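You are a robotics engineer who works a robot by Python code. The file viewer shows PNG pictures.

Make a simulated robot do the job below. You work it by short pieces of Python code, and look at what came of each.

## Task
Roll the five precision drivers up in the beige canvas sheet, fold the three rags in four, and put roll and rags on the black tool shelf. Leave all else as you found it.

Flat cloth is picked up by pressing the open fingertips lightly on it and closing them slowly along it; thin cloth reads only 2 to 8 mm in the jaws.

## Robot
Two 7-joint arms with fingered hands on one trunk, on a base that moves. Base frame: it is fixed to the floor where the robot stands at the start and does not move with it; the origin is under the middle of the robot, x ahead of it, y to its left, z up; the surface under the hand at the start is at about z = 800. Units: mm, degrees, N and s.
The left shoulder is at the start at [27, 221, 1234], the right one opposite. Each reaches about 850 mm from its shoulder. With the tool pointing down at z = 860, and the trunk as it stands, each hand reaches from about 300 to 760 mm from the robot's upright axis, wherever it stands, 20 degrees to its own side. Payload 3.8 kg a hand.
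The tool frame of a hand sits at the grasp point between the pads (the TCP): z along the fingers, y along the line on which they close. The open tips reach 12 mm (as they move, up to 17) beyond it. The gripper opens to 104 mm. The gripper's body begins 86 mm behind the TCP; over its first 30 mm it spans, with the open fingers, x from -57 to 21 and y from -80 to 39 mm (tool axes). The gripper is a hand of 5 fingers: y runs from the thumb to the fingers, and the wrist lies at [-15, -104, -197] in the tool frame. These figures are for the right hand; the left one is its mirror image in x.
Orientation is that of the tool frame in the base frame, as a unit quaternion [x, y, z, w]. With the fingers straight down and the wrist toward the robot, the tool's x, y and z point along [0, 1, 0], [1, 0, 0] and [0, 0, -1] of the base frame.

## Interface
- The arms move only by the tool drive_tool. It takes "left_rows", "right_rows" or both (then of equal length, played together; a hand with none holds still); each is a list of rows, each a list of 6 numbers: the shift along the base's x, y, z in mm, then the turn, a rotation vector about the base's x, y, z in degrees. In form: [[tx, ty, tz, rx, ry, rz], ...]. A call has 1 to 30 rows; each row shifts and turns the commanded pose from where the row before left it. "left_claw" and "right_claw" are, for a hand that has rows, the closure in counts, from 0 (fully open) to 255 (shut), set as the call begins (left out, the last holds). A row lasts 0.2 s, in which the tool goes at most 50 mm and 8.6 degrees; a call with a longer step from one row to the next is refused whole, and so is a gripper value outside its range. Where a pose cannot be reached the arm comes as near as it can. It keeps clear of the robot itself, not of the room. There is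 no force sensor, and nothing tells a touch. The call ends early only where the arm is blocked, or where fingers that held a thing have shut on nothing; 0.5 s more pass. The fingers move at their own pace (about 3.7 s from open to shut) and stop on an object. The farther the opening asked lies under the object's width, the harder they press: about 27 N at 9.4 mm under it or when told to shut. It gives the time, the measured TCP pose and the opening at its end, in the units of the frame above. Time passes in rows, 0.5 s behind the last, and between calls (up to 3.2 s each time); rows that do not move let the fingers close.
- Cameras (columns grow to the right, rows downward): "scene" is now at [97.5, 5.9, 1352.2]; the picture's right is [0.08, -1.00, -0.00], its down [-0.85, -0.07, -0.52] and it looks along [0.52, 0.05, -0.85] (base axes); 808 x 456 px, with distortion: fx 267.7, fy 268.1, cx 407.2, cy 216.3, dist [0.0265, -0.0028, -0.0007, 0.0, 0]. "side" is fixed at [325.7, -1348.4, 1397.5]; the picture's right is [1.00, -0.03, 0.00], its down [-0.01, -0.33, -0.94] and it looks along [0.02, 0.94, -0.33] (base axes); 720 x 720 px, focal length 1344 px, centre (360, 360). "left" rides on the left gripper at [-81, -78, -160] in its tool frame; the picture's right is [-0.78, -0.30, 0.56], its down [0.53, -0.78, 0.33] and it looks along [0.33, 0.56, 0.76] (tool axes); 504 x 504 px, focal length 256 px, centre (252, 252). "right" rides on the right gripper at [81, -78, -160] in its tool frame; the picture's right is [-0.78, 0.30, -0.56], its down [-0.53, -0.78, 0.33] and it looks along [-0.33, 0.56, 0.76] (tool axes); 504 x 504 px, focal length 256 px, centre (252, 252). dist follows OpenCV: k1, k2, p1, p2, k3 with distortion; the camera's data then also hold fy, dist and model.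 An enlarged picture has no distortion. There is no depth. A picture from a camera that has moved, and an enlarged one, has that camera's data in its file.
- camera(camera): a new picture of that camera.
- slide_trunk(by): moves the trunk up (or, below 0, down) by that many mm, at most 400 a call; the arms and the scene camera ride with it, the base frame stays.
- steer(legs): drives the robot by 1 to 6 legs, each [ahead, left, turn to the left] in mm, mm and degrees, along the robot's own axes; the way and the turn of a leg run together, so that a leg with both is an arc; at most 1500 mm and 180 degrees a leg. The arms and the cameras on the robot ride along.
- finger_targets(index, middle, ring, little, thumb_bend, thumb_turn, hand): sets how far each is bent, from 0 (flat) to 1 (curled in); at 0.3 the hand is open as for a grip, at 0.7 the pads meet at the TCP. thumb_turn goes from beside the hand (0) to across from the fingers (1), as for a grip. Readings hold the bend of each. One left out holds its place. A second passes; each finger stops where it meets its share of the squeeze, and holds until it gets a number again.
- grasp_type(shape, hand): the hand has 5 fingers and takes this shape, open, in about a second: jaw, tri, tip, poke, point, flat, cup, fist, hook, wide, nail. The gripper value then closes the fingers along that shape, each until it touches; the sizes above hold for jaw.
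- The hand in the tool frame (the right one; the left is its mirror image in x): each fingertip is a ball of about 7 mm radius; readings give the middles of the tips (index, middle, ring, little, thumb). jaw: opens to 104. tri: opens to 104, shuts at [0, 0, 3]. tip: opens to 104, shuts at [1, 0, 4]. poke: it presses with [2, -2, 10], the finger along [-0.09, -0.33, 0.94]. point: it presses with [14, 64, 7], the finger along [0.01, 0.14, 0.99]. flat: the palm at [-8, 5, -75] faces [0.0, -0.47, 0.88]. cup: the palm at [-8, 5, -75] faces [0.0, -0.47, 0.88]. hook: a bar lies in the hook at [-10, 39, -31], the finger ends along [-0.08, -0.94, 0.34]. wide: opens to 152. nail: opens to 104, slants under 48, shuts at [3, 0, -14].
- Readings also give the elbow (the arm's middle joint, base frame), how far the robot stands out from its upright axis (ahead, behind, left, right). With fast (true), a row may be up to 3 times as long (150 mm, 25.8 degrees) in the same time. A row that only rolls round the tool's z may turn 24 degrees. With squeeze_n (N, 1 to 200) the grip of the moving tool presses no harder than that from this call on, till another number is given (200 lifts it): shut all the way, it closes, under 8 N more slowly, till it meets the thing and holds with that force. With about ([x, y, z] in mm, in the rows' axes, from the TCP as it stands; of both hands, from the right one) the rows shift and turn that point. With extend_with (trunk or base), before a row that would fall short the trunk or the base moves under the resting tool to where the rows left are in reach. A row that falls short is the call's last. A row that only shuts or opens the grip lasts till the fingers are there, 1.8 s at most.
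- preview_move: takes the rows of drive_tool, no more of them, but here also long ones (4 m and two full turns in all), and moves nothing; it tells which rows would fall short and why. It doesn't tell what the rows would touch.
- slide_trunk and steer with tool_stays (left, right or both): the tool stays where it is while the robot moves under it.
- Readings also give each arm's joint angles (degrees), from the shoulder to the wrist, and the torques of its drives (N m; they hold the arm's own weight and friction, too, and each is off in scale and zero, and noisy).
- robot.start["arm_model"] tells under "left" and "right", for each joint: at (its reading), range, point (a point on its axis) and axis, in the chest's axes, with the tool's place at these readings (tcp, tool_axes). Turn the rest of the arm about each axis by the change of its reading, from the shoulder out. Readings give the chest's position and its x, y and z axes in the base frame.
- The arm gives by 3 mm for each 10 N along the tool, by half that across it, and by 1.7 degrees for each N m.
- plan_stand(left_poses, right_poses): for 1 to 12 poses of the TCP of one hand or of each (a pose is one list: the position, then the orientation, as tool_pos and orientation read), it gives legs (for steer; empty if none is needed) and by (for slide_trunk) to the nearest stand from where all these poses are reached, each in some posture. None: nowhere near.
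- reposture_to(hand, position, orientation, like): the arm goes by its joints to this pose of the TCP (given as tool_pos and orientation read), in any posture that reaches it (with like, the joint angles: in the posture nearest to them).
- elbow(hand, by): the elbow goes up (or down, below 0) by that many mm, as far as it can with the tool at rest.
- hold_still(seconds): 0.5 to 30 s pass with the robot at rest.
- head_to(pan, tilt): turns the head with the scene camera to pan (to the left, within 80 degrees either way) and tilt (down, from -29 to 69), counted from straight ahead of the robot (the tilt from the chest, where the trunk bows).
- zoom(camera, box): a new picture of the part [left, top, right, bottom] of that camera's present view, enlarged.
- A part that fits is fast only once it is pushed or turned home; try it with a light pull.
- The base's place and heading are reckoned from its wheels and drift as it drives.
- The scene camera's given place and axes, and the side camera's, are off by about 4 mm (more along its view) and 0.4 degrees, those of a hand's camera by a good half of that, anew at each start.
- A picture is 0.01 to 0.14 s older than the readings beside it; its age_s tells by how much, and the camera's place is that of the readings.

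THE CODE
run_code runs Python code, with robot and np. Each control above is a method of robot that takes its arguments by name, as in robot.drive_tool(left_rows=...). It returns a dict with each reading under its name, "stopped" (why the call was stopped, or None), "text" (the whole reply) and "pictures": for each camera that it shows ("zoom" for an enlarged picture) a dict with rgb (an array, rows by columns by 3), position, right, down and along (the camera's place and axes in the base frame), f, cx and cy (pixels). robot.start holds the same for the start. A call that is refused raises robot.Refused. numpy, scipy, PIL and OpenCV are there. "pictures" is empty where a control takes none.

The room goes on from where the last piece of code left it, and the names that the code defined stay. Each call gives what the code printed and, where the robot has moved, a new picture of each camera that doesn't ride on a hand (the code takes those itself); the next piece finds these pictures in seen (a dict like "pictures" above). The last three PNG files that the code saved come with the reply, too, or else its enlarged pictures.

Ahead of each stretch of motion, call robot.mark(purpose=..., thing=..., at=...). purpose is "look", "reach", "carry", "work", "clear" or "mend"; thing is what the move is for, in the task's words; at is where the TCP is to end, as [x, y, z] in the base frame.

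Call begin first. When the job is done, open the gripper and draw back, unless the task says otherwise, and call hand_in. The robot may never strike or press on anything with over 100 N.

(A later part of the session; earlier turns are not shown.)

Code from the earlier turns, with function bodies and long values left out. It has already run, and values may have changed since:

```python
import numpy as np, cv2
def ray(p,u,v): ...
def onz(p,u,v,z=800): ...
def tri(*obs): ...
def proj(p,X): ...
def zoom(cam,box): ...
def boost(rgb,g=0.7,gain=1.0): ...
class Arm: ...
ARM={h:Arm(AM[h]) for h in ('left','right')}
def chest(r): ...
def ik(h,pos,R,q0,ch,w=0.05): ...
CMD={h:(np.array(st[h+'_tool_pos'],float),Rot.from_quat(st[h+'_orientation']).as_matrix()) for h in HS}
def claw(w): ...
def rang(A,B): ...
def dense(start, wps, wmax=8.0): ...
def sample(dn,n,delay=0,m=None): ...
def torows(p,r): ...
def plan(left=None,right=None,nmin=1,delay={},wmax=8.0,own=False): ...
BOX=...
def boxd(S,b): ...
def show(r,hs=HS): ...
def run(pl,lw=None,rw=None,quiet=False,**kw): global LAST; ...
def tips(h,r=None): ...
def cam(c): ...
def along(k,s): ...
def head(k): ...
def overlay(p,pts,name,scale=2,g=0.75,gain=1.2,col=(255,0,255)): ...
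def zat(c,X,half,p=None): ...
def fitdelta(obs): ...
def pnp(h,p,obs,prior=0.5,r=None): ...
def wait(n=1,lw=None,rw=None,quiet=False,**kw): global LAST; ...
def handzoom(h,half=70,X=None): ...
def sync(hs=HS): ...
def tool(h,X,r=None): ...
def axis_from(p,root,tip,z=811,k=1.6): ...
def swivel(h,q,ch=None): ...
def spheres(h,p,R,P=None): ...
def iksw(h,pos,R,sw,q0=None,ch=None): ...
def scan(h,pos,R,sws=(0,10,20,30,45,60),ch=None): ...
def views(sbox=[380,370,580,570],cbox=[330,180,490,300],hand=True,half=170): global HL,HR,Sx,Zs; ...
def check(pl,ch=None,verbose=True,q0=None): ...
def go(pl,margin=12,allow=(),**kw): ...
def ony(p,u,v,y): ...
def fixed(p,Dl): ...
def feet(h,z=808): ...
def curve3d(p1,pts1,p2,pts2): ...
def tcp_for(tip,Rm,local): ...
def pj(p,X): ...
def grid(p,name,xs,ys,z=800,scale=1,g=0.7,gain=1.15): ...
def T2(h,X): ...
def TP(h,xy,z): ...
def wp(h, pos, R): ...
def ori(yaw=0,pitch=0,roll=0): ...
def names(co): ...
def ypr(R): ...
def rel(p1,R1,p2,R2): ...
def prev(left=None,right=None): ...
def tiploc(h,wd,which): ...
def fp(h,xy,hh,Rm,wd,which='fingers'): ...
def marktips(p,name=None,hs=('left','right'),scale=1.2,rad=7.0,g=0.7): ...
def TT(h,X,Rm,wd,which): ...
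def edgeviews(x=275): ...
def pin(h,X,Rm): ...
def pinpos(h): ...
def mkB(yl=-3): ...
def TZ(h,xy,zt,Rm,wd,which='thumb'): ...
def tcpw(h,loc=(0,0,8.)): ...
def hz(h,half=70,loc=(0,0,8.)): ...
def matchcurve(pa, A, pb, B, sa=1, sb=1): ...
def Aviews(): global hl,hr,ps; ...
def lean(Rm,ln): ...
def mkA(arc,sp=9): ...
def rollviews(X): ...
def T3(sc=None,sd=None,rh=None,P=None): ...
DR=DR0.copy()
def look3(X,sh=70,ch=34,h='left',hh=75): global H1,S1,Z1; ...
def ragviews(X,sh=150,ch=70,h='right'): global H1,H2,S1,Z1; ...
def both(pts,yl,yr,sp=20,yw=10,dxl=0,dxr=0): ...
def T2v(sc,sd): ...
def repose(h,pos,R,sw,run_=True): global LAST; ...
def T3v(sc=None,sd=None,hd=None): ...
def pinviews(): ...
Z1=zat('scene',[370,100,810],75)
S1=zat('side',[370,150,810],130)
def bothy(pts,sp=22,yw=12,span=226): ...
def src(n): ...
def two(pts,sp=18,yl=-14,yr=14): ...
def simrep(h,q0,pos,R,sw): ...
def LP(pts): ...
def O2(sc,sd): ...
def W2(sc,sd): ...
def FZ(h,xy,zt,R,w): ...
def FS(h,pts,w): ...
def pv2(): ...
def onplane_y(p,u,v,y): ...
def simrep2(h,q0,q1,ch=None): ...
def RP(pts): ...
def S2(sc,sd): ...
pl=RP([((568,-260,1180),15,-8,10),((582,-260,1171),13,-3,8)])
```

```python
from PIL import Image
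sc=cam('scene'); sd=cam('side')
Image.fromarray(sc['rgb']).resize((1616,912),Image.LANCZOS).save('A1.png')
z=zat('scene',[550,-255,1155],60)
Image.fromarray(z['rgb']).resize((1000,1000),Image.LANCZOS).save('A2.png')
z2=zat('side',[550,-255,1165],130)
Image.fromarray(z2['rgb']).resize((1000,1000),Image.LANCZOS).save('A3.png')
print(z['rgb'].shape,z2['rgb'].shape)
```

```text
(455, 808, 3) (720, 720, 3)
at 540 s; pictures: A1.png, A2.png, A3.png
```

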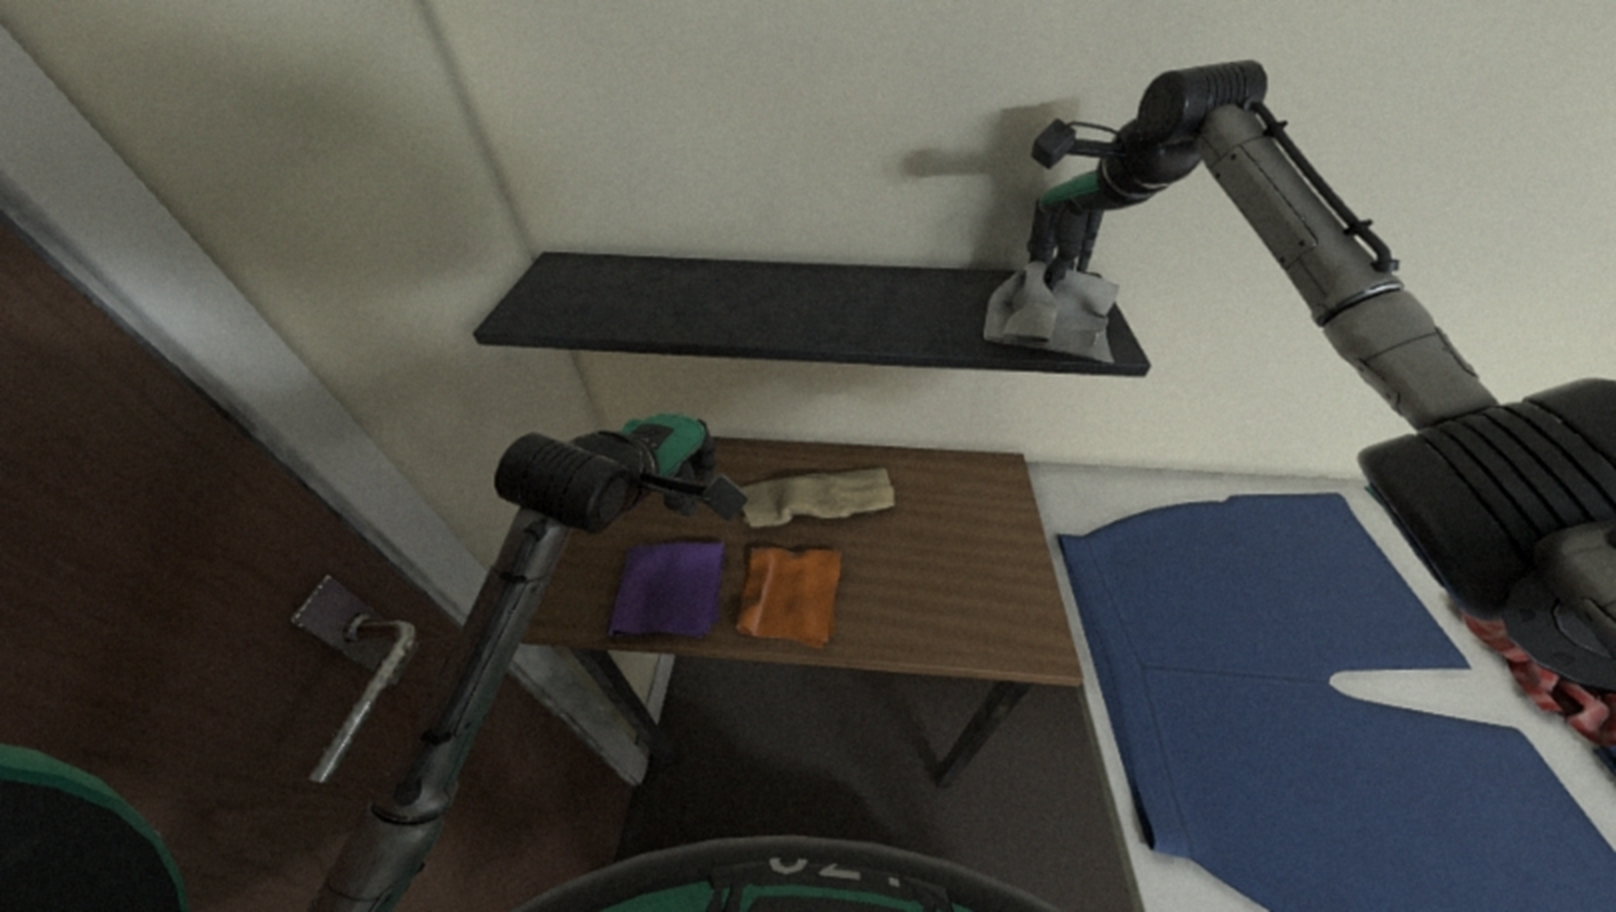

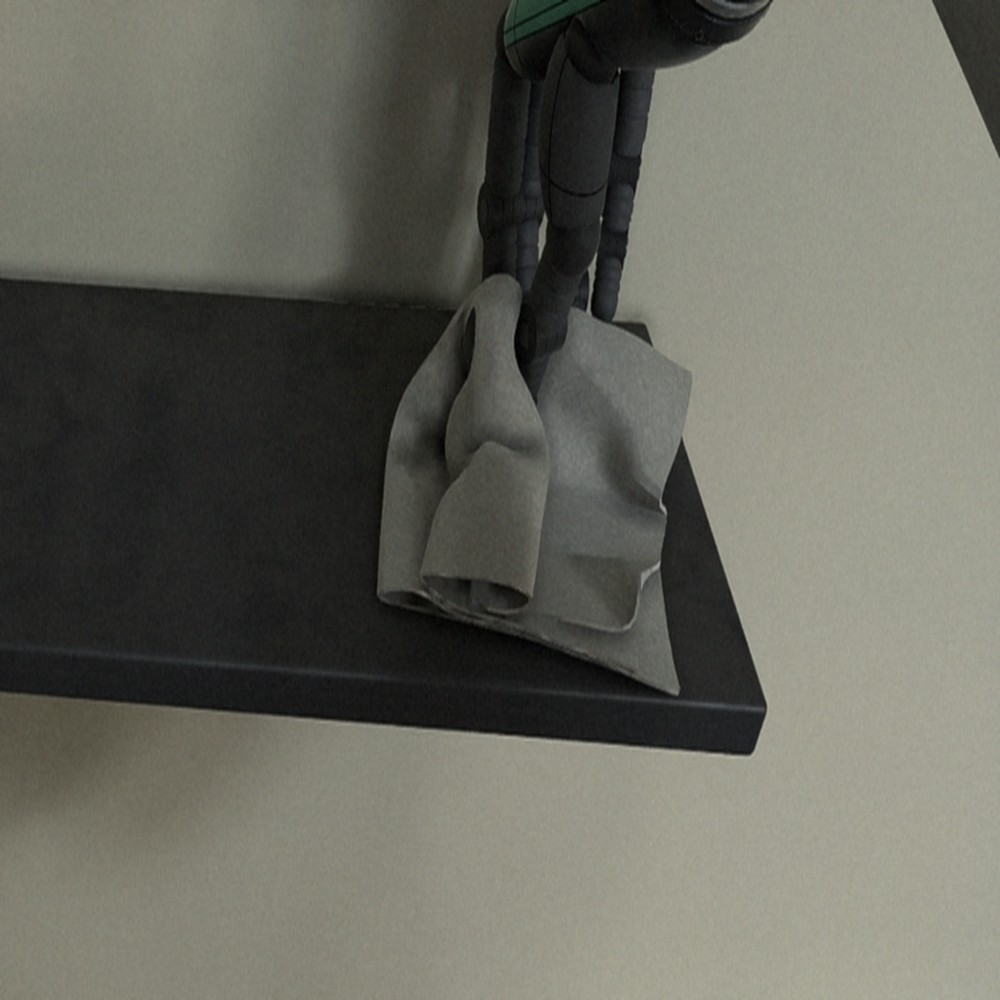

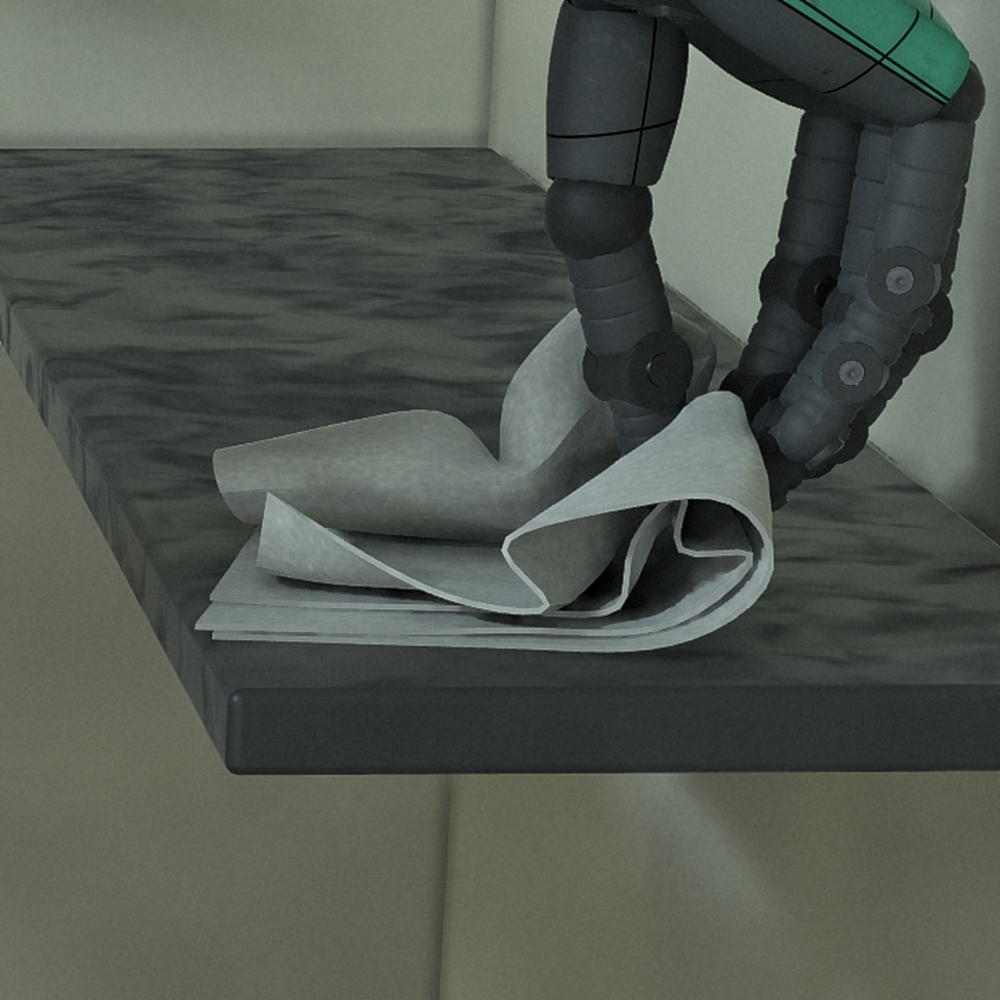

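```python
print(tips('right'))
p0,R0=CMD['right']
robot.mark(purpose='clear',thing='white rag',at=[float(v) for v in p0+[-22,0,55]])
pl=plan(right=[(p0+[-7,0,0],R0,2.0)],nmin=4)
go(pl,rw=28,allow=('right shelf','right back'))
print(tips('right'))
pl=plan(right=[(p0+[-9,0,22],R0,8),(p0+[-16,0,55],R0,12)])
go(pl,allow=('right shelf','right back'))
def shv(X=[550,-255,1160],a=45,b=120):
    global Z1,S1
    Z1=zat('scene',X,a);S1=zat('side',X,b)
    marktips(Z1,'a.png',scale=1.6);marktips(S1,'c.png',scale=1.2)
shv()
```

```text
[[ 591.9 -257.2 1177.7]
 [ 591.3 -272.2 1175.2]
 [ 591.4 -291.  1182.5]
 [ 597.4 -304.3 1194.2]
 [ 576.8 -264.9 1179.1]]
right end q [ 66.3  26.6 -40.9  62.   48.  -75.9   5.8] elbow [ 185.1 -378.8 1289.7]
rows 5 {'right shelf': (44, 0, 5), 'right back': (13, 5, 1)} {}
t 541.5 stopped None chest [-110.1, -43.9, 1377.5]
right [ 579.  -263.6 1181.4] err [ 0.3 -0.9  1. ] 0.3 w 28.6 elbow [186.0, -378.0, 1291.2] q [66.6, 26.5, -40.9, 61.7, 47.9, -76.2, 5.5] tq [18.47, 1.53, 6.64, 5.2, 0.17, 0.77, 0.04]
    tips [[6.5, 22.1, 4.5], [-10.6, 21.7, 3.8], [-26.9, 22.2, 0.1], [-43.4, 24.2, -12.4], [0.0, -21.9, 2.5]]
[[ 598.8 -252.4 1175.6]
 [ 602.3 -269.1 1176.4]
 [ 606.7 -284.8 1180.2]
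 [ 613.  -300.2 1192.6]
 [ 557.6 -268.6 1180.1]]
right end q [ 70.7  27.2 -39.8  64.4  49.1 -82.2   6.8] elbow [ 189.8 -382.3 1310.1]
rows 7 {'right back': (19, 5, 1)} {}
t 543.4 stopped None chest [-110.2, -43.9, 1377.5]
right [ 569.9 -263.5 1236.6] err [ 0.2 -0.8  1.2] 0.4 w 28.6 elbow [190.0, -381.0, 1311.1] q [70.9, 26.9, -39.5, 64.1, 48.7, -82.6, 6.3] tq [19.36, 0.21, 6.37, 4.2, 0.11, 0.77, 0.01]
    tips [[5.9, 21.0, 3.8], [-10.6, 21.7, 3.8], [-26.9, 22.2, 0.1], [-43.4, 24.2, -12.4], [0.0, -21.9, 2.5]]
at 543 s; pictures: scene, side, a.png, c.png
```

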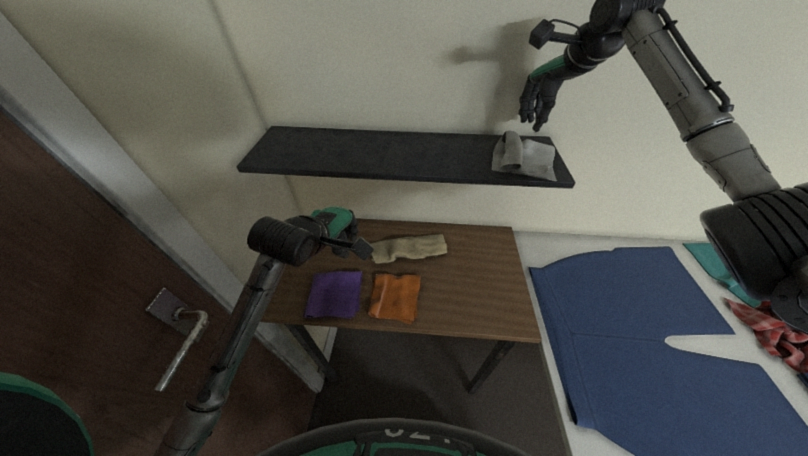

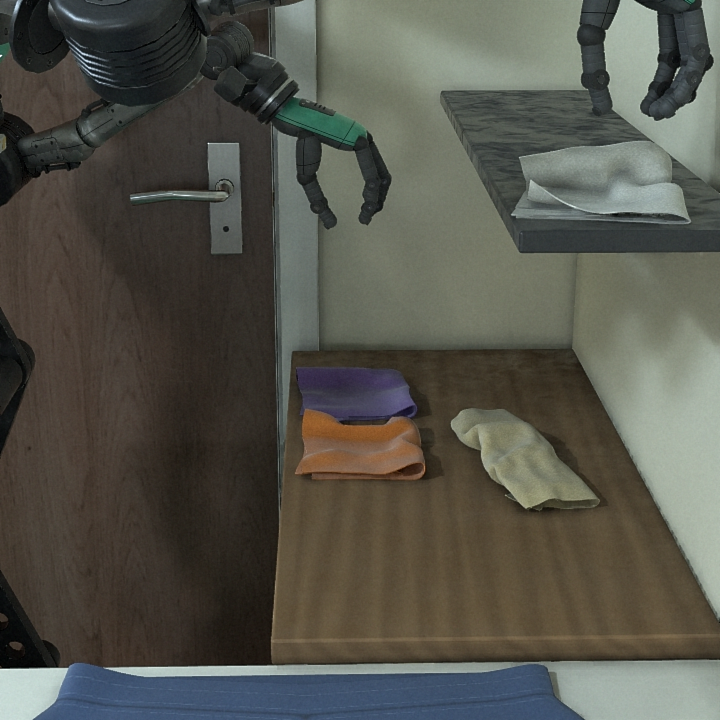

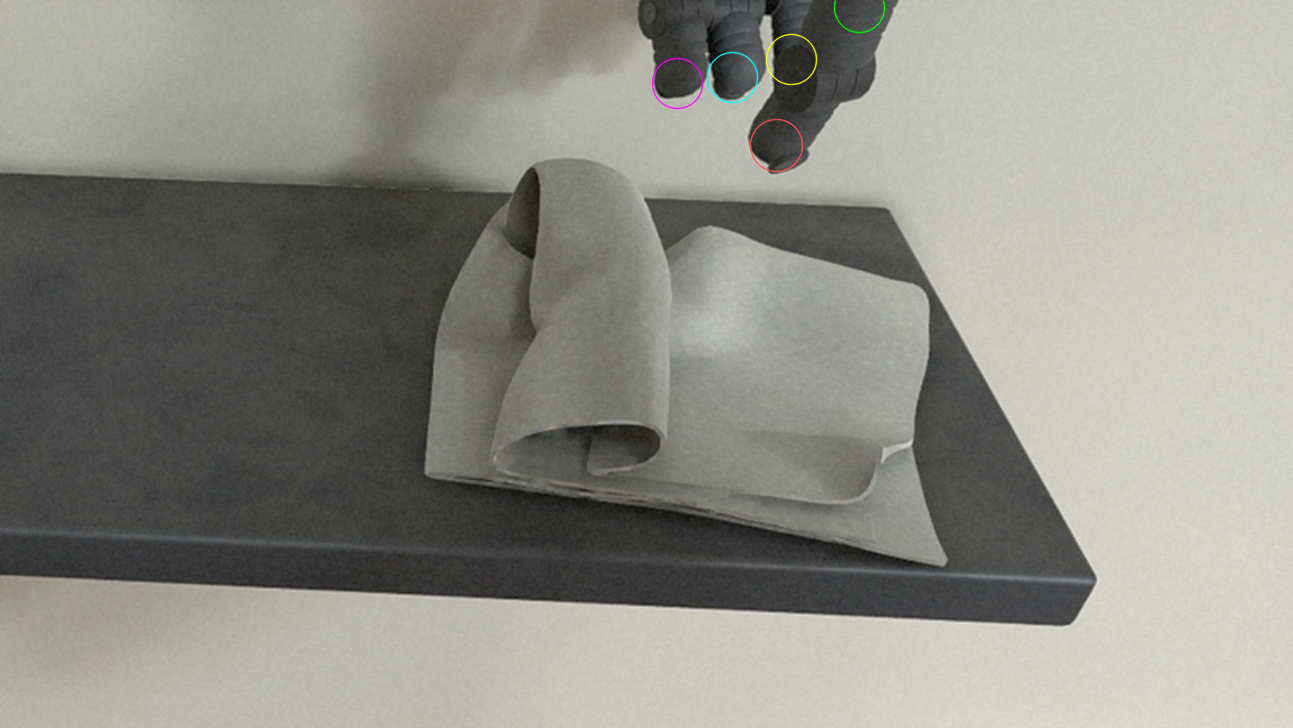

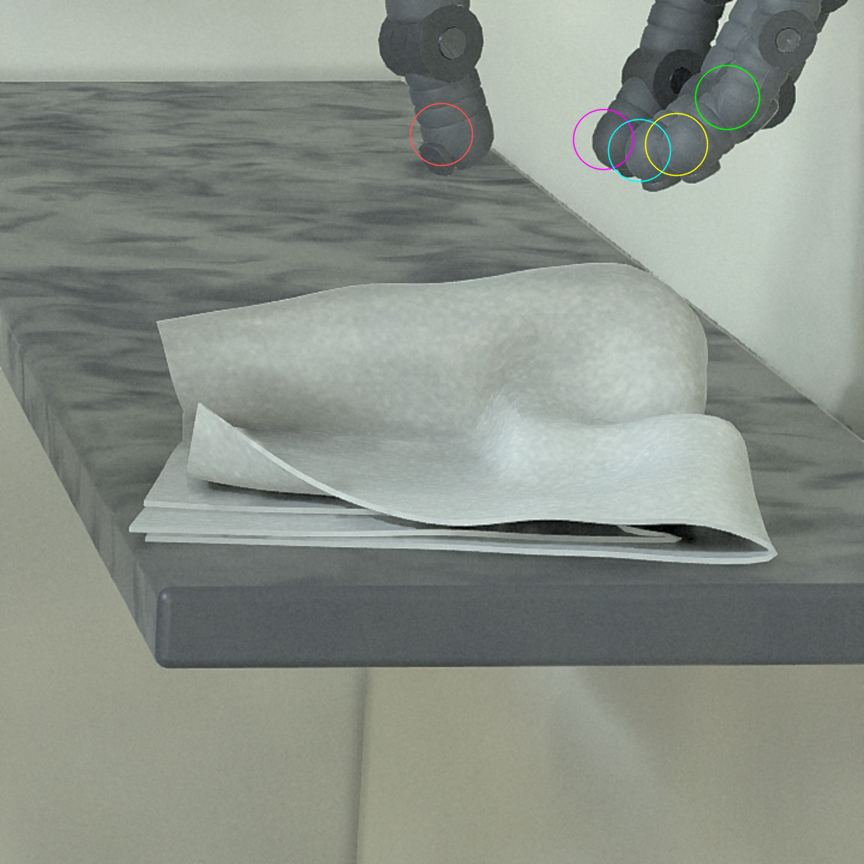

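```python
H1=fixed(zat('right',np.array([545,-245,1160])-DR,110),DR)
marktips(H1,'b.png',scale=2.0)
for nm,uv,z in [('nearL bottom',(427,472),1150),('nearR bottom',(946,563),1149),('farR',(922,288),1160),('loop left',(495,462),1160),('loop right',(665,438),1170),('kink',(590,470),1157),('loop top far',(565,160),1195),('far bump',(712,228),1170),('left far',(440,320),1155)]:
    print(nm,onz(Z1,uv[0]/1.6,uv[1]/1.6,z))
print(tri((Z1,600/1.6,424/1.6),(S1,158/1.2,322/1.2)))
print(tri((Z1,565/1.6,160/1.6),(S1,620/1.2,264/1.2)))
print(tri((Z1,912/1.6,443/1.6),(S1,199/1.2,403/1.2)))
print(tri((Z1,946/1.6,563/1.6),(S1,130/1.2,530/1.2)))
print(tri((Z1,925/1.6,295/1.6),(S1,775/1.2,555/1.2)))
```

```text
nearL bottom [ 506.8 -188.2 1150. ]
nearR bottom [ 478.3 -320.  1149. ]
farR [ 597.  -343.9 1160. ]
loop left [ 498.9 -203.  1160. ]
loop right [ 499.1 -245.1 1170. ]
kink [ 501.4 -229.6 1157. ]
loop top far [ 600.  -230.4 1195. ]
far bump [ 609.2 -282.2 1170. ]
left far [ 576.3 -200.4 1155. ]
(array([ 490.1, -223.7, 1179.8]), [0.1, 0.1])
(array([ 597.5, -229.8, 1195.1]), [1.1, 1.1])
(array([ 488.8, -303.2, 1178. ]), [0.8, 0.8])
(array([ 472.6, -316.9, 1152.6]), [0.6, 0.6])
(array([ 605.3, -349.8, 1153.3]), [0.4, 0.4])
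at 543 s; pictures: b.png
```

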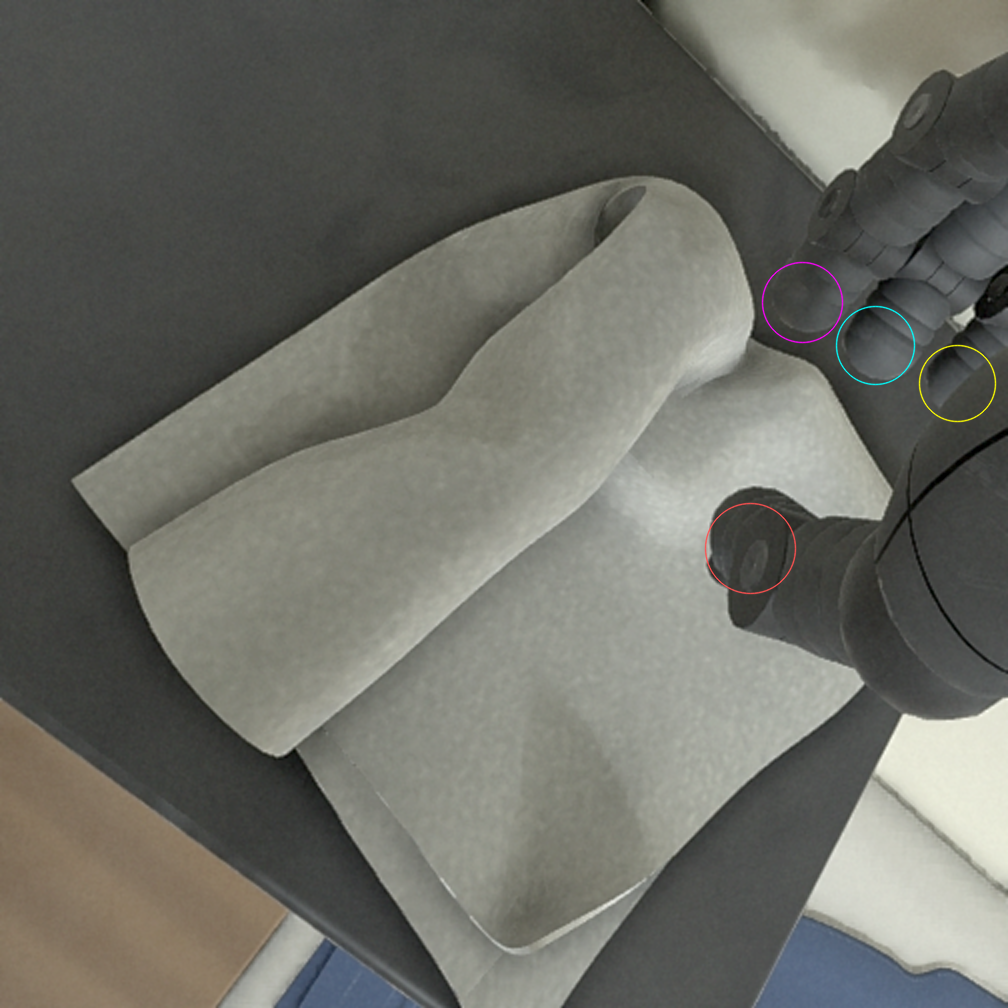

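```python
print(ARM['right'].rng)
for yaw,pit,rol in [(50,0,0),(60,0,0),(70,0,-10),(75,0,-10),(80,0,-12),(90,0,-15),(70,0,10),(80,0,12),(90,0,15)]:
    R=ori(yaw,pit,rol)
    a=TT('right',[535,-295,1160],R,12,'thumb'); b=TT('right',[535,-295,1160],R,100,'thumb')
    print(yaw,pit,rol,'toolz',R[:,2].round(2),a,b)
    pl=plan(right=[(a+[0,0,40],R,20),(a,R,10),(b,R,3)])
    res=check(pl)
```

```text
[[ -66.  170.]
 [ -23.  147.]
 [-147.  147.]
 [   2.  144.]
 [-164.  164.]
 [-115.  115.]
 [-172.  172.]]
50 0 0 toolz [ 0.  0. -1.] [ 546.6 -287.2 1168.3] [ 574.8 -253.5 1168.3]
right end q [ 69.4  22.3 -35.4  45.3  67.4 -77.4 -42.8] elbow [ 196.4 -360.6 1302.7]
rows 25 {'right back': (18, 5, 25), 'right shelf': (33, 0, 10)} {}
60 0 0 toolz [ 0.  0. -1.] [ 544.5 -285.8 1168.3] [ 566.6 -247.7 1168.3]
right end q [ 71.7  20.3 -35.   39.6  70.8 -81.4 -54.4] elbow [ 202.3 -351.  1312.8]
rows 26 {'right back': (28, 5, 26), 'right shelf': (33, 0, 11)} {}
70 0 -10 toolz [ 0.2 -0.1 -1. ] [ 541.9 -284.6 1168.3] [ 556.9 -243.2 1168.3]
right end q [ 65.5  25.5 -36.1  54.8  72.2 -79.9 -60.4] elbow [ 185.6 -375.6 1287. ]
rows 27 {'right back': (30, 5, 1), 'right shelf': (32, 0, 27)} {}
75 0 -10 toolz [ 0.2 -0.  -1. ] [ 540.7 -284.3 1168.3] [ 552.1 -241.8 1168.3]
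right end q [ 66.2  24.9 -35.7  52.9  74.  -82.3 -65.8] elbow [ 187.6 -372.9 1289.6]
rows 28 {'right back': (30, 5, 1), 'right shelf': (32, 0, 28)} {}
80 0 -12 toolz [ 0.2 -0.  -1. ] [ 539.4 -284.  1168.2] [ 547.  -240.7 1168.2]
right end q [ 65.3  25.6 -35.5  54.5  75.6 -83.3 -70.6] elbow [ 185.1 -376.3 1286.6]
rows 29 {'right back': (30, 5, 1), 'right shelf': (31, 0, 14)} {}
90 0 -15 toolz [ 0.3 -0.  -1. ] [ 536.8 -283.9 1168.2] [ 536.8 -239.9 1168.2]
right end q [ 64.5  26.4 -34.9  55.5  78.7 -86.4 -80.6] elbow [ 182.4 -380.1 1283.8]
rows 30 {'right back': (30, 5, 1), 'right shelf': (31, 0, 30)} {}
70 0 10 toolz [-0.2  0.1 -1. ] [ 542.8 -284.9 1168.3] [ 557.8 -243.6 1168.3]
right end q [ 83.6  11.4 -32.6  11.   71.5 -87.6 -71.3] elbow [ 219.5 -307.8 1370. ]
rows 27 {'right back': (29, 5, 1), 'right ikerr': (np.float64(8.6), np.float64(3.7), 27), 'right shelf': (28, 1, 12)} {}
80 0 12 toolz [-0.2  0.  -1. ] [ 540.5 -284.2 1168.2] [ 548.2 -240.9 1168.2]
right end q [ 83.7  10.9 -32.8  10.9  71.6 -92.5 -77.9] elbow [ 219.9 -305.1 1370.5]
rows 29 {'right back': (28, 5, 1), 'right ikerr': (np.float64(14.6), np.float64(6.3), 29), 'right shelf': (27, 1, 29)} {}
90 0 15 toolz [-0.3  0.  -1. ] [ 538.2 -283.9 1168.2] [ 538.2 -239.9 1168.2]
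right end q [ 83.9  10.2 -33.6  10.9  71.1 -97.8 -84. ] elbow [ 220.5 -301.1 1371.4]
rows 30 {'right back': (13, 11, 11), 'right ikerr': (np.float64(21.7), np.float64(9.3), 30), 'right shelf': (25, 1, 15)} {}
at 543 s; pictures: none, as the robot has not moved
```

```python
TH=np.array([524,-303.])
def thp(xy,zt,w,yaw=77,gap=5.5,roll=-6):
    pit=np.degrees(np.arcsin(min(0.25,(gap+1)/(w+15.7))))
    R=ori(yaw,pit,roll);return TZ('right',xy,zt,R,w,'thumb'),R
a,Ra=thp(TH,1165.5,14)
robot.mark(purpose='mend',thing='white rag: stroke out the loop',at=[float(v) for v in a])
pl=plan(right=[(a+[3,-2,45],Ra,16),(a+[0,0,10],Ra,9),(a,Ra,4)])
go(pl,rw=14,allow=('right shelf',),squeeze_n=20)
print(tips('right'))
shv()
```

```text
right end q [ 62.4  29.7 -25.7  48.4  85.3 -88.3 -76.8] elbow [ 171.9 -398.8 1280.7]
rows 16 {'right back': (31, 5, 1), 'right shelf': (34, 13, 16)} {}
t 546.8 stopped None chest [-110.3, -43.8, 1377.5]
right [ 529.1 -292.7 1174.2] err [ 0.  -0.6  2.7] 0.2 w 13.0 elbow [172.1, -401.1, 1284.0] q [63.0, 30.3, -27.2, 48.5, 86.5, -87.9, -76.5] tq [16.04, 2.14, 4.98, 4.72, 0.76, 0.53, -0.05]
    tips [[5.6, 14.2, 3.0], [-10.9, 14.4, 4.1], [-28.2, 15.8, 0.6], [-43.5, 15.6, -12.1], [0.1, -14.8, 2.5]]
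[[ 526.9 -277.3 1173.8]
 [ 543.1 -280.6 1174.5]
 [ 559.6 -283.8 1180. ]
 [ 572.5 -289.8 1193.8]
 [ 526.4 -306.4 1168.6]]
at 547 s; pictures: scene, side, a.png, c.png
```

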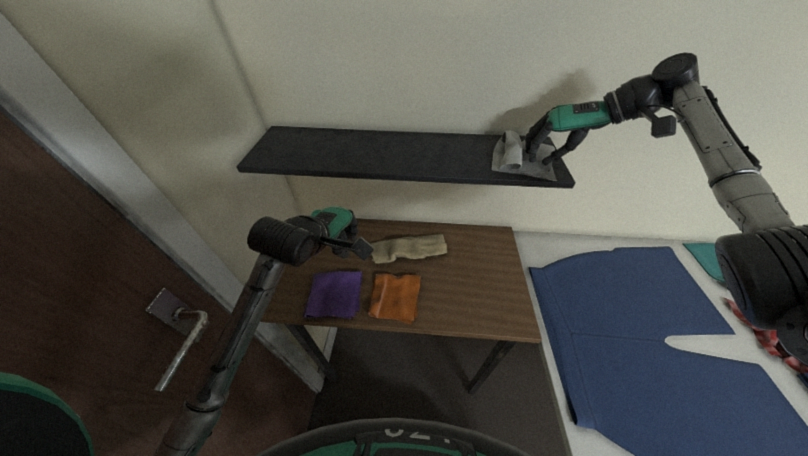

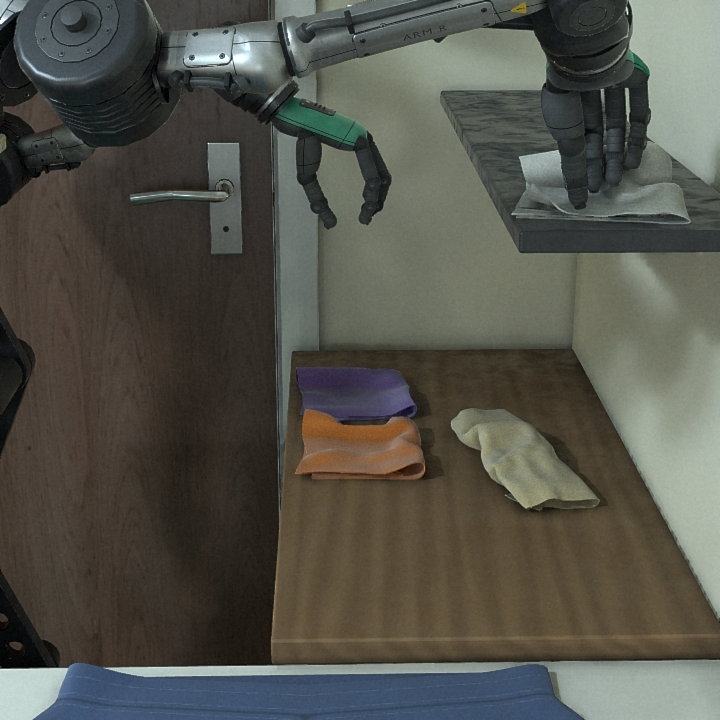

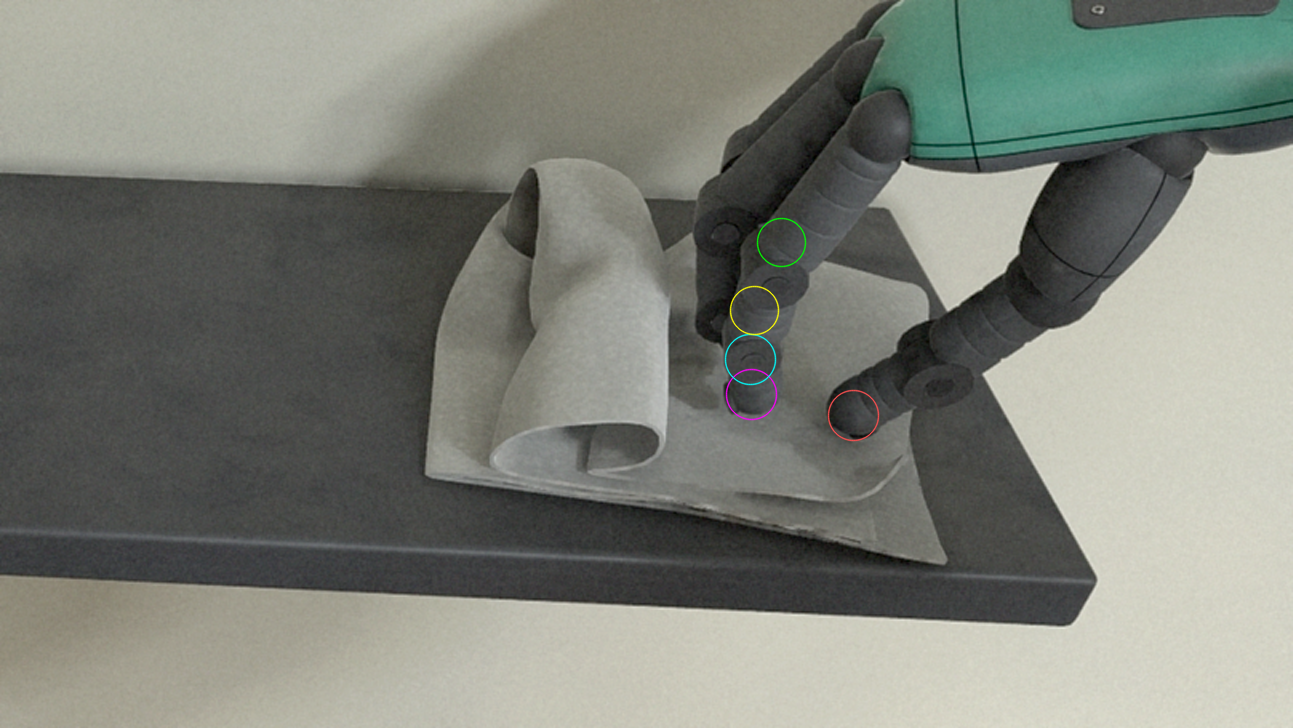

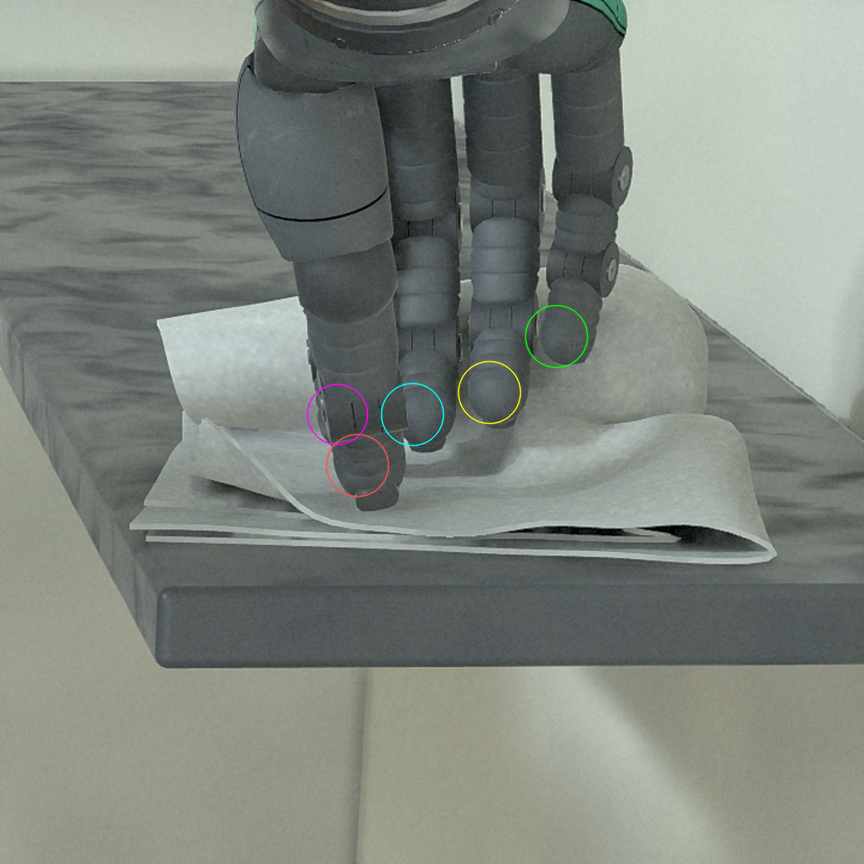

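```python
ws=np.linspace(14,102,17)
wp=[]
for w in ws[1:]:
    p_,R_=thp(TH,1166.2,w,gap=5.0); wp.append((p_,R_,3.0))
robot.mark(purpose='mend',thing='white rag: stroke out the loop',at=[float(v) for v in wp[-1][0]])
pl=plan(right=wp)
print(len(pl['right'][0]))
go(pl,rw=102,allow=('right shelf',))
print(tips('right'))
shv()
```

```text
17
right end q [ 66.7  25.5 -34.1  50.1  78.5 -86.2 -68.5] elbow [ 187.4 -375.9 1293. ]
rows 16 {'right shelf': (35, 13, 1)} {}
t 550.2 stopped None chest [-110.1, -43.8, 1377.5]
right [ 539.3 -249.6 1173.6] err [ 0.1 -1.1  1.6] 0.2 w 94.6 elbow [188.0, -376.0, 1293.0] q [66.8, 25.4, -33.6, 50.0, 78.2, -86.6, -68.7] tq [19.27, 1.81, 5.57, 5.58, 0.73, 0.62, 0.09]
    tips [[6.1, 57.4, 2.8], [-10.3, 58.0, 4.0], [-27.1, 58.2, 1.1], [-43.0, 55.8, -18.4], [0.0, -57.6, 2.7]]
[[ 546.1 -192.2 1173.2]
 [ 562.3 -195.2 1173.7]
 [ 578.3 -198.8 1178.4]
 [ 591.  -205.2 1199.3]
 [ 527.2 -305.7 1167.9]]
at 551 s; pictures: scene, side, a.png, c.png
```

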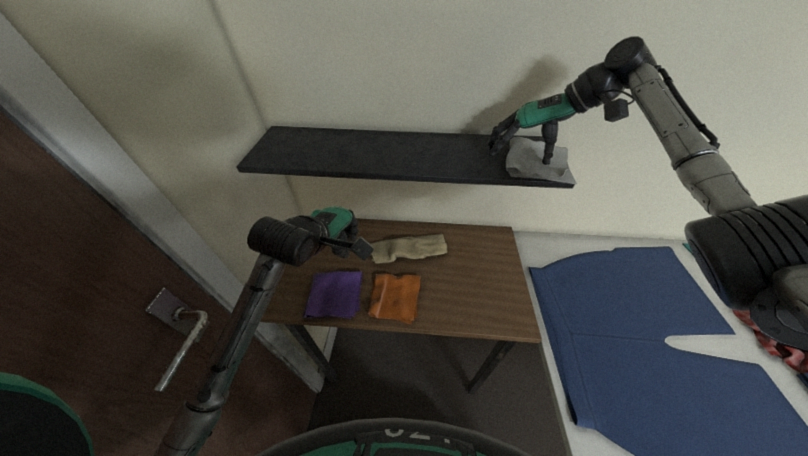

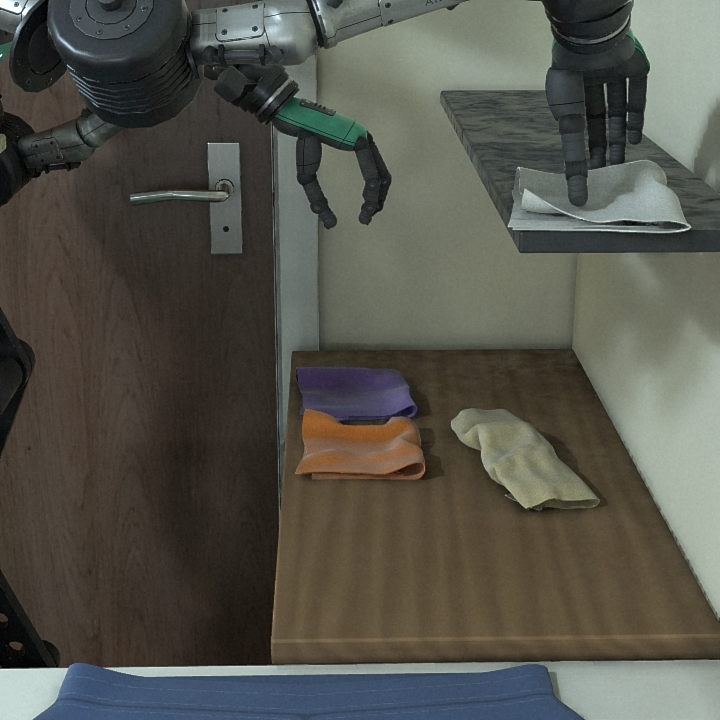

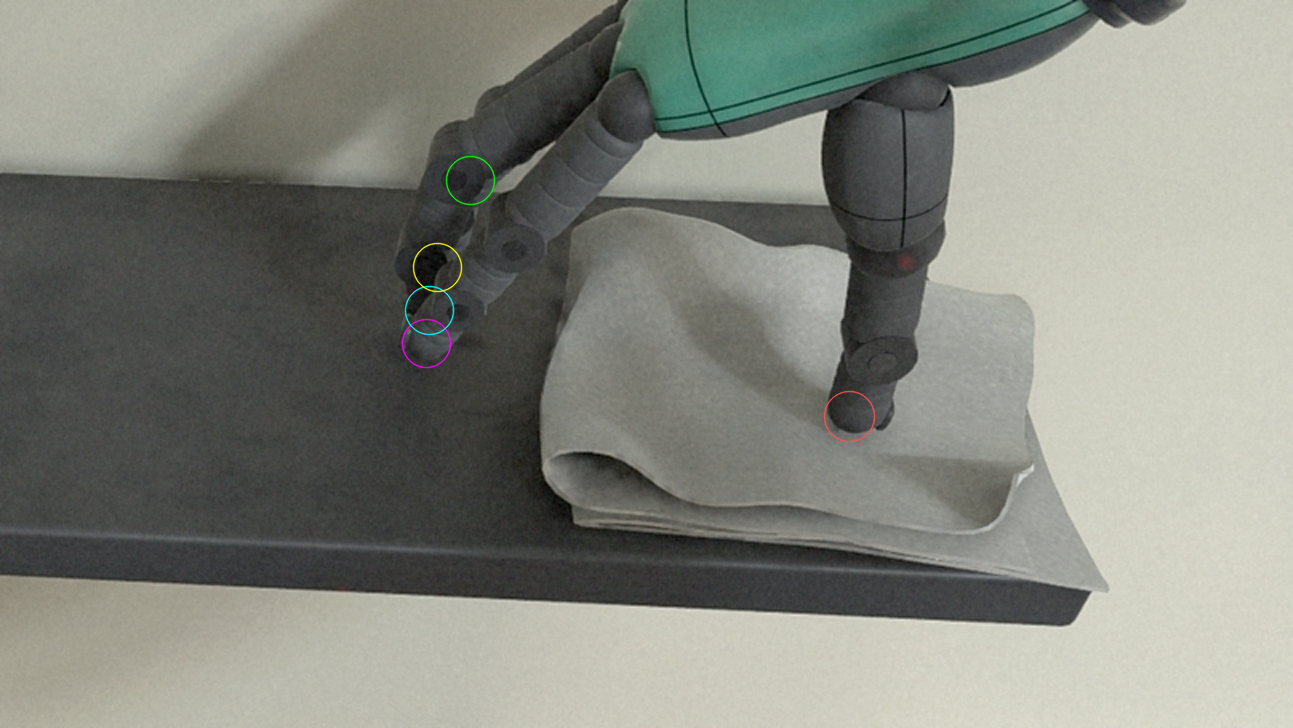

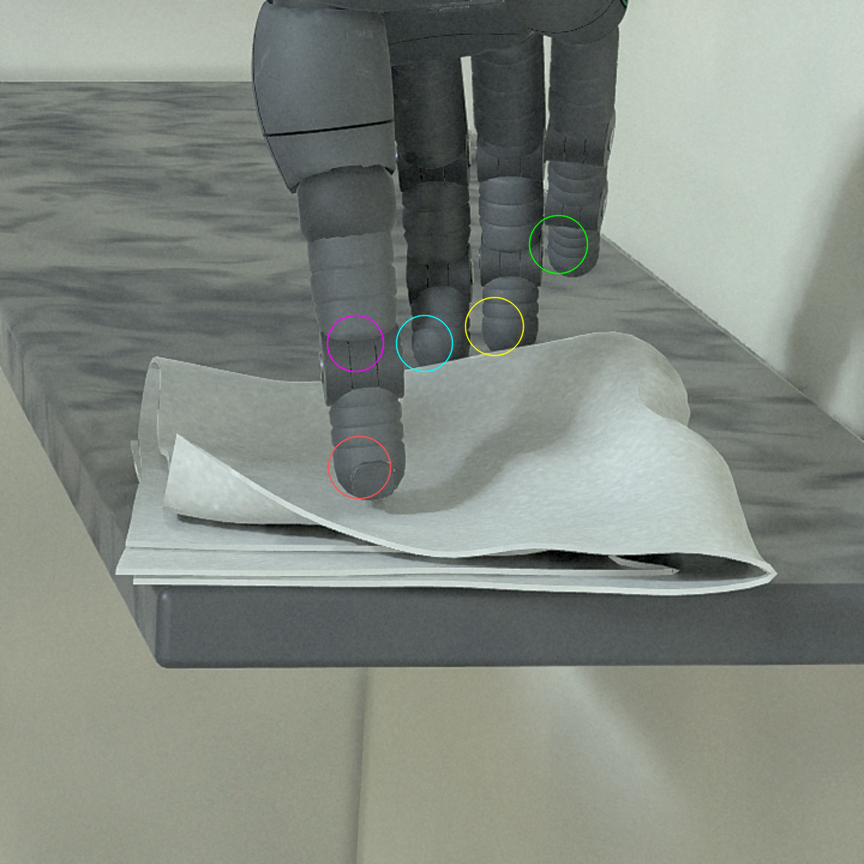

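```python
for nm,uv,z in [('nearL bottom',(574,523),1150),('nearR bottom',(1108,589),1149),('farR',(1030,305),1155),('tube near left',(543,470),1165),('farL',(575,230),1165),('farL top',(630,208),1178),('crease a',(880,455),1157),('crease b',(988,530),1158)]:
    print(nm,onz(Z1,uv[0]/1.6,uv[1]/1.6,z))
print('tip',tri((Z1,1033/1.6,468/1.6),(S1,178/1.2,435/1.2)))
print('nearR',tri((Z1,1108/1.6,589/1.6),(S1,117/1.2,573/1.2)))
print('farR',tri((Z1,1032/1.6,312/1.6),(S1,775/1.2,574/1.2)))
print('tube',tri((Z1,580/1.6,452/1.6),(S1,157/1.2,358/1.2)))
print('farL',tri((Z1,630/1.6,210/1.6),(S1,620/1.2,333/1.2)))
H1=fixed(zat('right',np.array([505,-335,1160])-DR,70),DR)
marktips(H1,'b.png',scale=2.0)
Z2=zat('scene',[495,-345,1160],18); marktips(Z2,'a.png',scale=1.5)
```

```text
nearL bottom [ 486.9 -224.6 1150. ]
nearR bottom [ 470.7 -359.1 1149. ]
farR [ 598.5 -377.9 1155. ]
tube near left [ 489.3 -212.9 1165. ]
farL [ 613.9 -244.1 1165. ]
farL top [ 604.9 -255.  1178. ]
crease a [ 514.7 -310.2 1157. ]
crease b [ 481.6 -328.4 1158. ]
tip (array([ 480.4, -331.4, 1177.3]), [1.3, 1.3])
nearR (array([ 464.8, -355.5, 1152.6]), [0.7, 0.7])
farR (array([ 597.1, -378.1, 1155.3]), [1.5, 1.5])
tube (array([ 490.5, -221.3, 1170.7]), [0.2, 0.2])
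farL (array([ 593.3, -251.2, 1182.8]), [0.8, 0.8])
at 554 s; pictures: b.png, a.png
```

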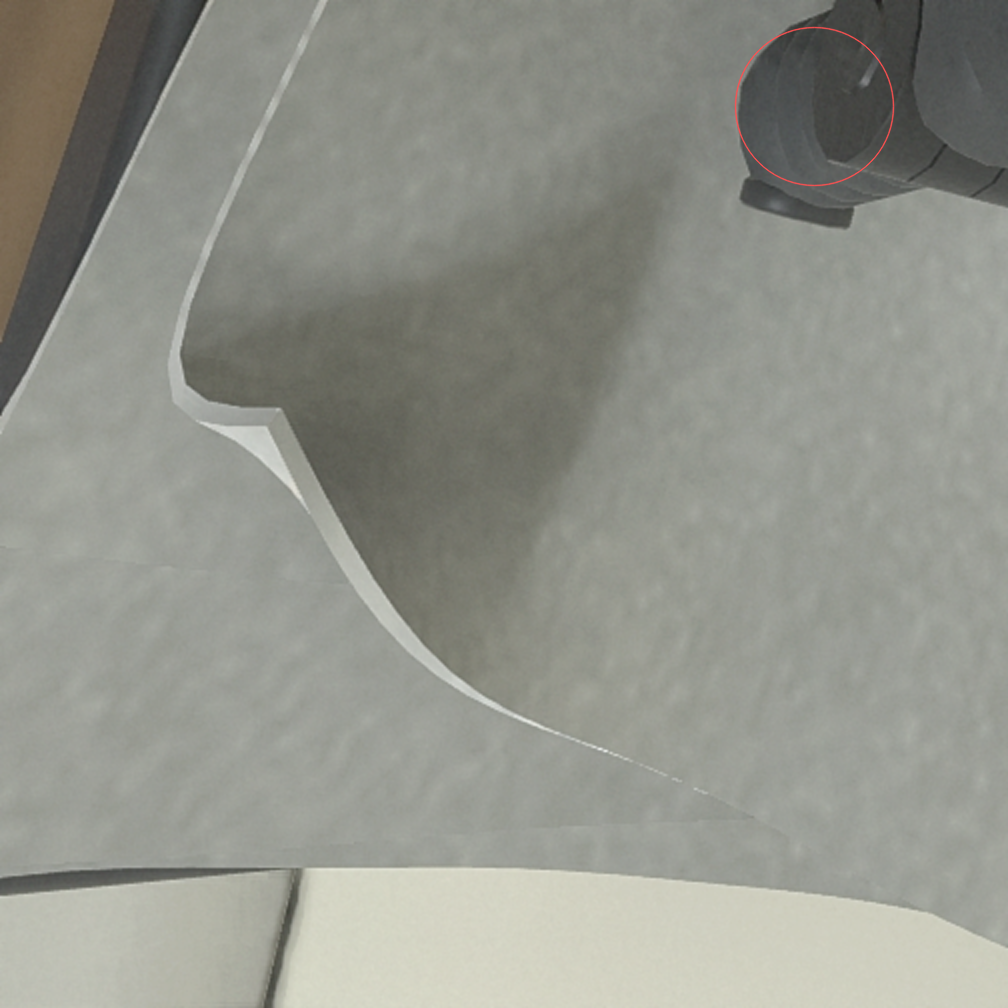

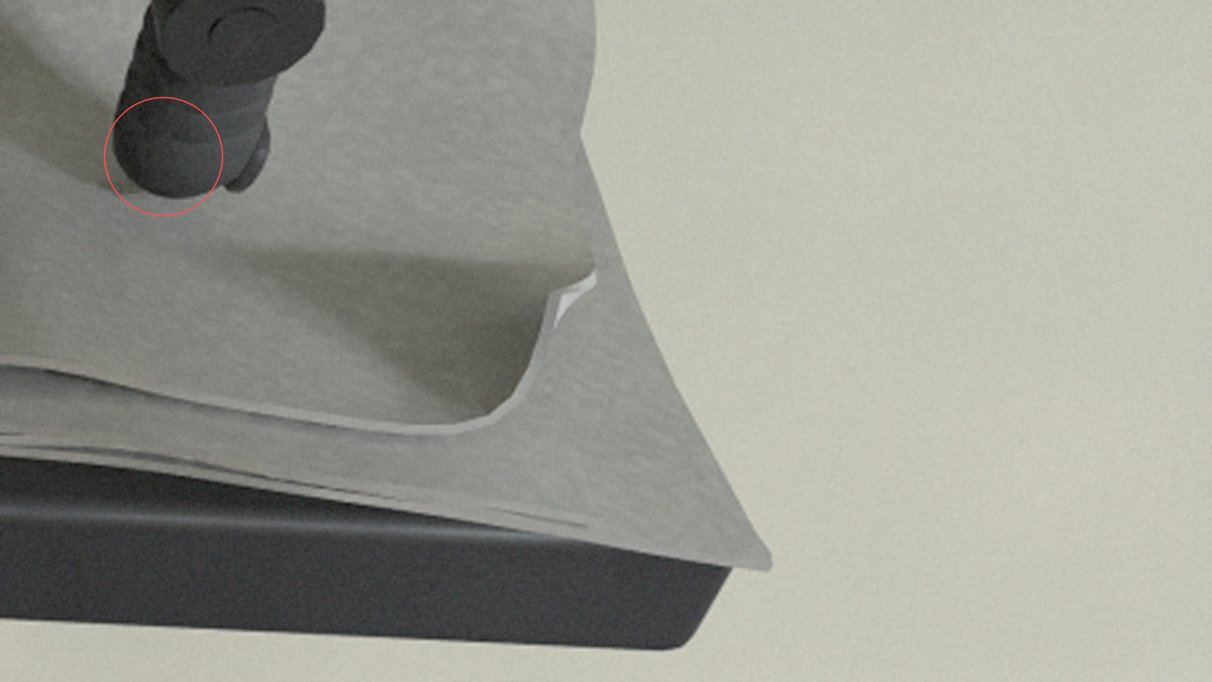

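```python
def CZ(h,xy,zt,R):
    v=T2(h,[xy[0],xy[1],0]);v[2]=zt
    return tcp_for(v,R,np.array([0,0,3.4]))
R1=ori(62,0.8,-2)
p0,R0=CMD['right']
c0=CZ('right',[516,-287],1168,R1)
robot.mark(purpose='mend',thing='white rag: smooth it flat',at=[float(v) for v in c0])
pl=plan(right=[(p0+[0,0,16],R0,6),(p0+[-6,-12,22],ori(72,1.5,-4),5),(c0+[2,4,14],R1,5),(c0,R1,4)])
go(pl,rw=40,allow=('right shelf',))
print(tips('right'))
wait(6,rw=102)
print(tips('right'))
shv([545,-290,1160])
```

```text
right end q [ 60.2  33.5 -31.7  63.   75.8 -84.6 -50.4] elbow [ 160.4 -413.6 1274.4]
rows 17 {'right shelf': (37, 0, 17)} {}
t 558.9 stopped None chest [-110.3, -43.9, 1377.7]
right [ 518.5 -291.1 1173.2] err [ 0.1 -1.1  1.8] 0.2 w 40.4 elbow [160.0, -416.0, 1277.0] q [60.8, 34.3, -33.0, 63.2, 76.9, -84.0, -50.1] tq [18.02, 1.68, 6.44, 4.83, 0.62, 0.7, -0.03]
    tips [[4.8, 27.2, 3.7], [-11.1, 26.7, 4.4], [-27.4, 27.8, 1.0], [-42.8, 29.7, -11.2], [1.0, -27.7, 3.8]]
[[ 527.2 -264.9 1169.7]
 [ 541.  -272.8 1169.6]
 [ 555.8 -279.5 1173.6]
 [ 569.8 -285.  1186.4]
 [ 504.7 -315.1 1169. ]]
t 565.0 stopped None chest [-110.2, -43.9, 1377.7]
right [ 518.6 -291.  1173.3] err [ 0.2 -1.   1.9] 0.2 w 96.8 elbow [160.0, -416.0, 1277.0] q [60.8, 34.2, -33.1, 63.2, 76.9, -84.0, -50.2] tq [17.69, 2.41, 6.62, 4.7, 0.68, 0.69, 0.05]
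    tips [[6.6, 58.9, 3.1], [-11.3, 57.3, 4.6], [-27.1, 57.9, 1.6], [-43.3, 56.0, -18.9], [-0.6, -58.6, 1.8]]
[[ 540.6 -235.9 1170.8]
 [ 555.7 -245.7 1169.9]
 [ 569.7 -252.6 1173.5]
 [ 582.3 -261.8 1194.6]
 [ 491.7 -343.  1170.7]]
at 565 s; pictures: scene, side, a.png, c.png
```

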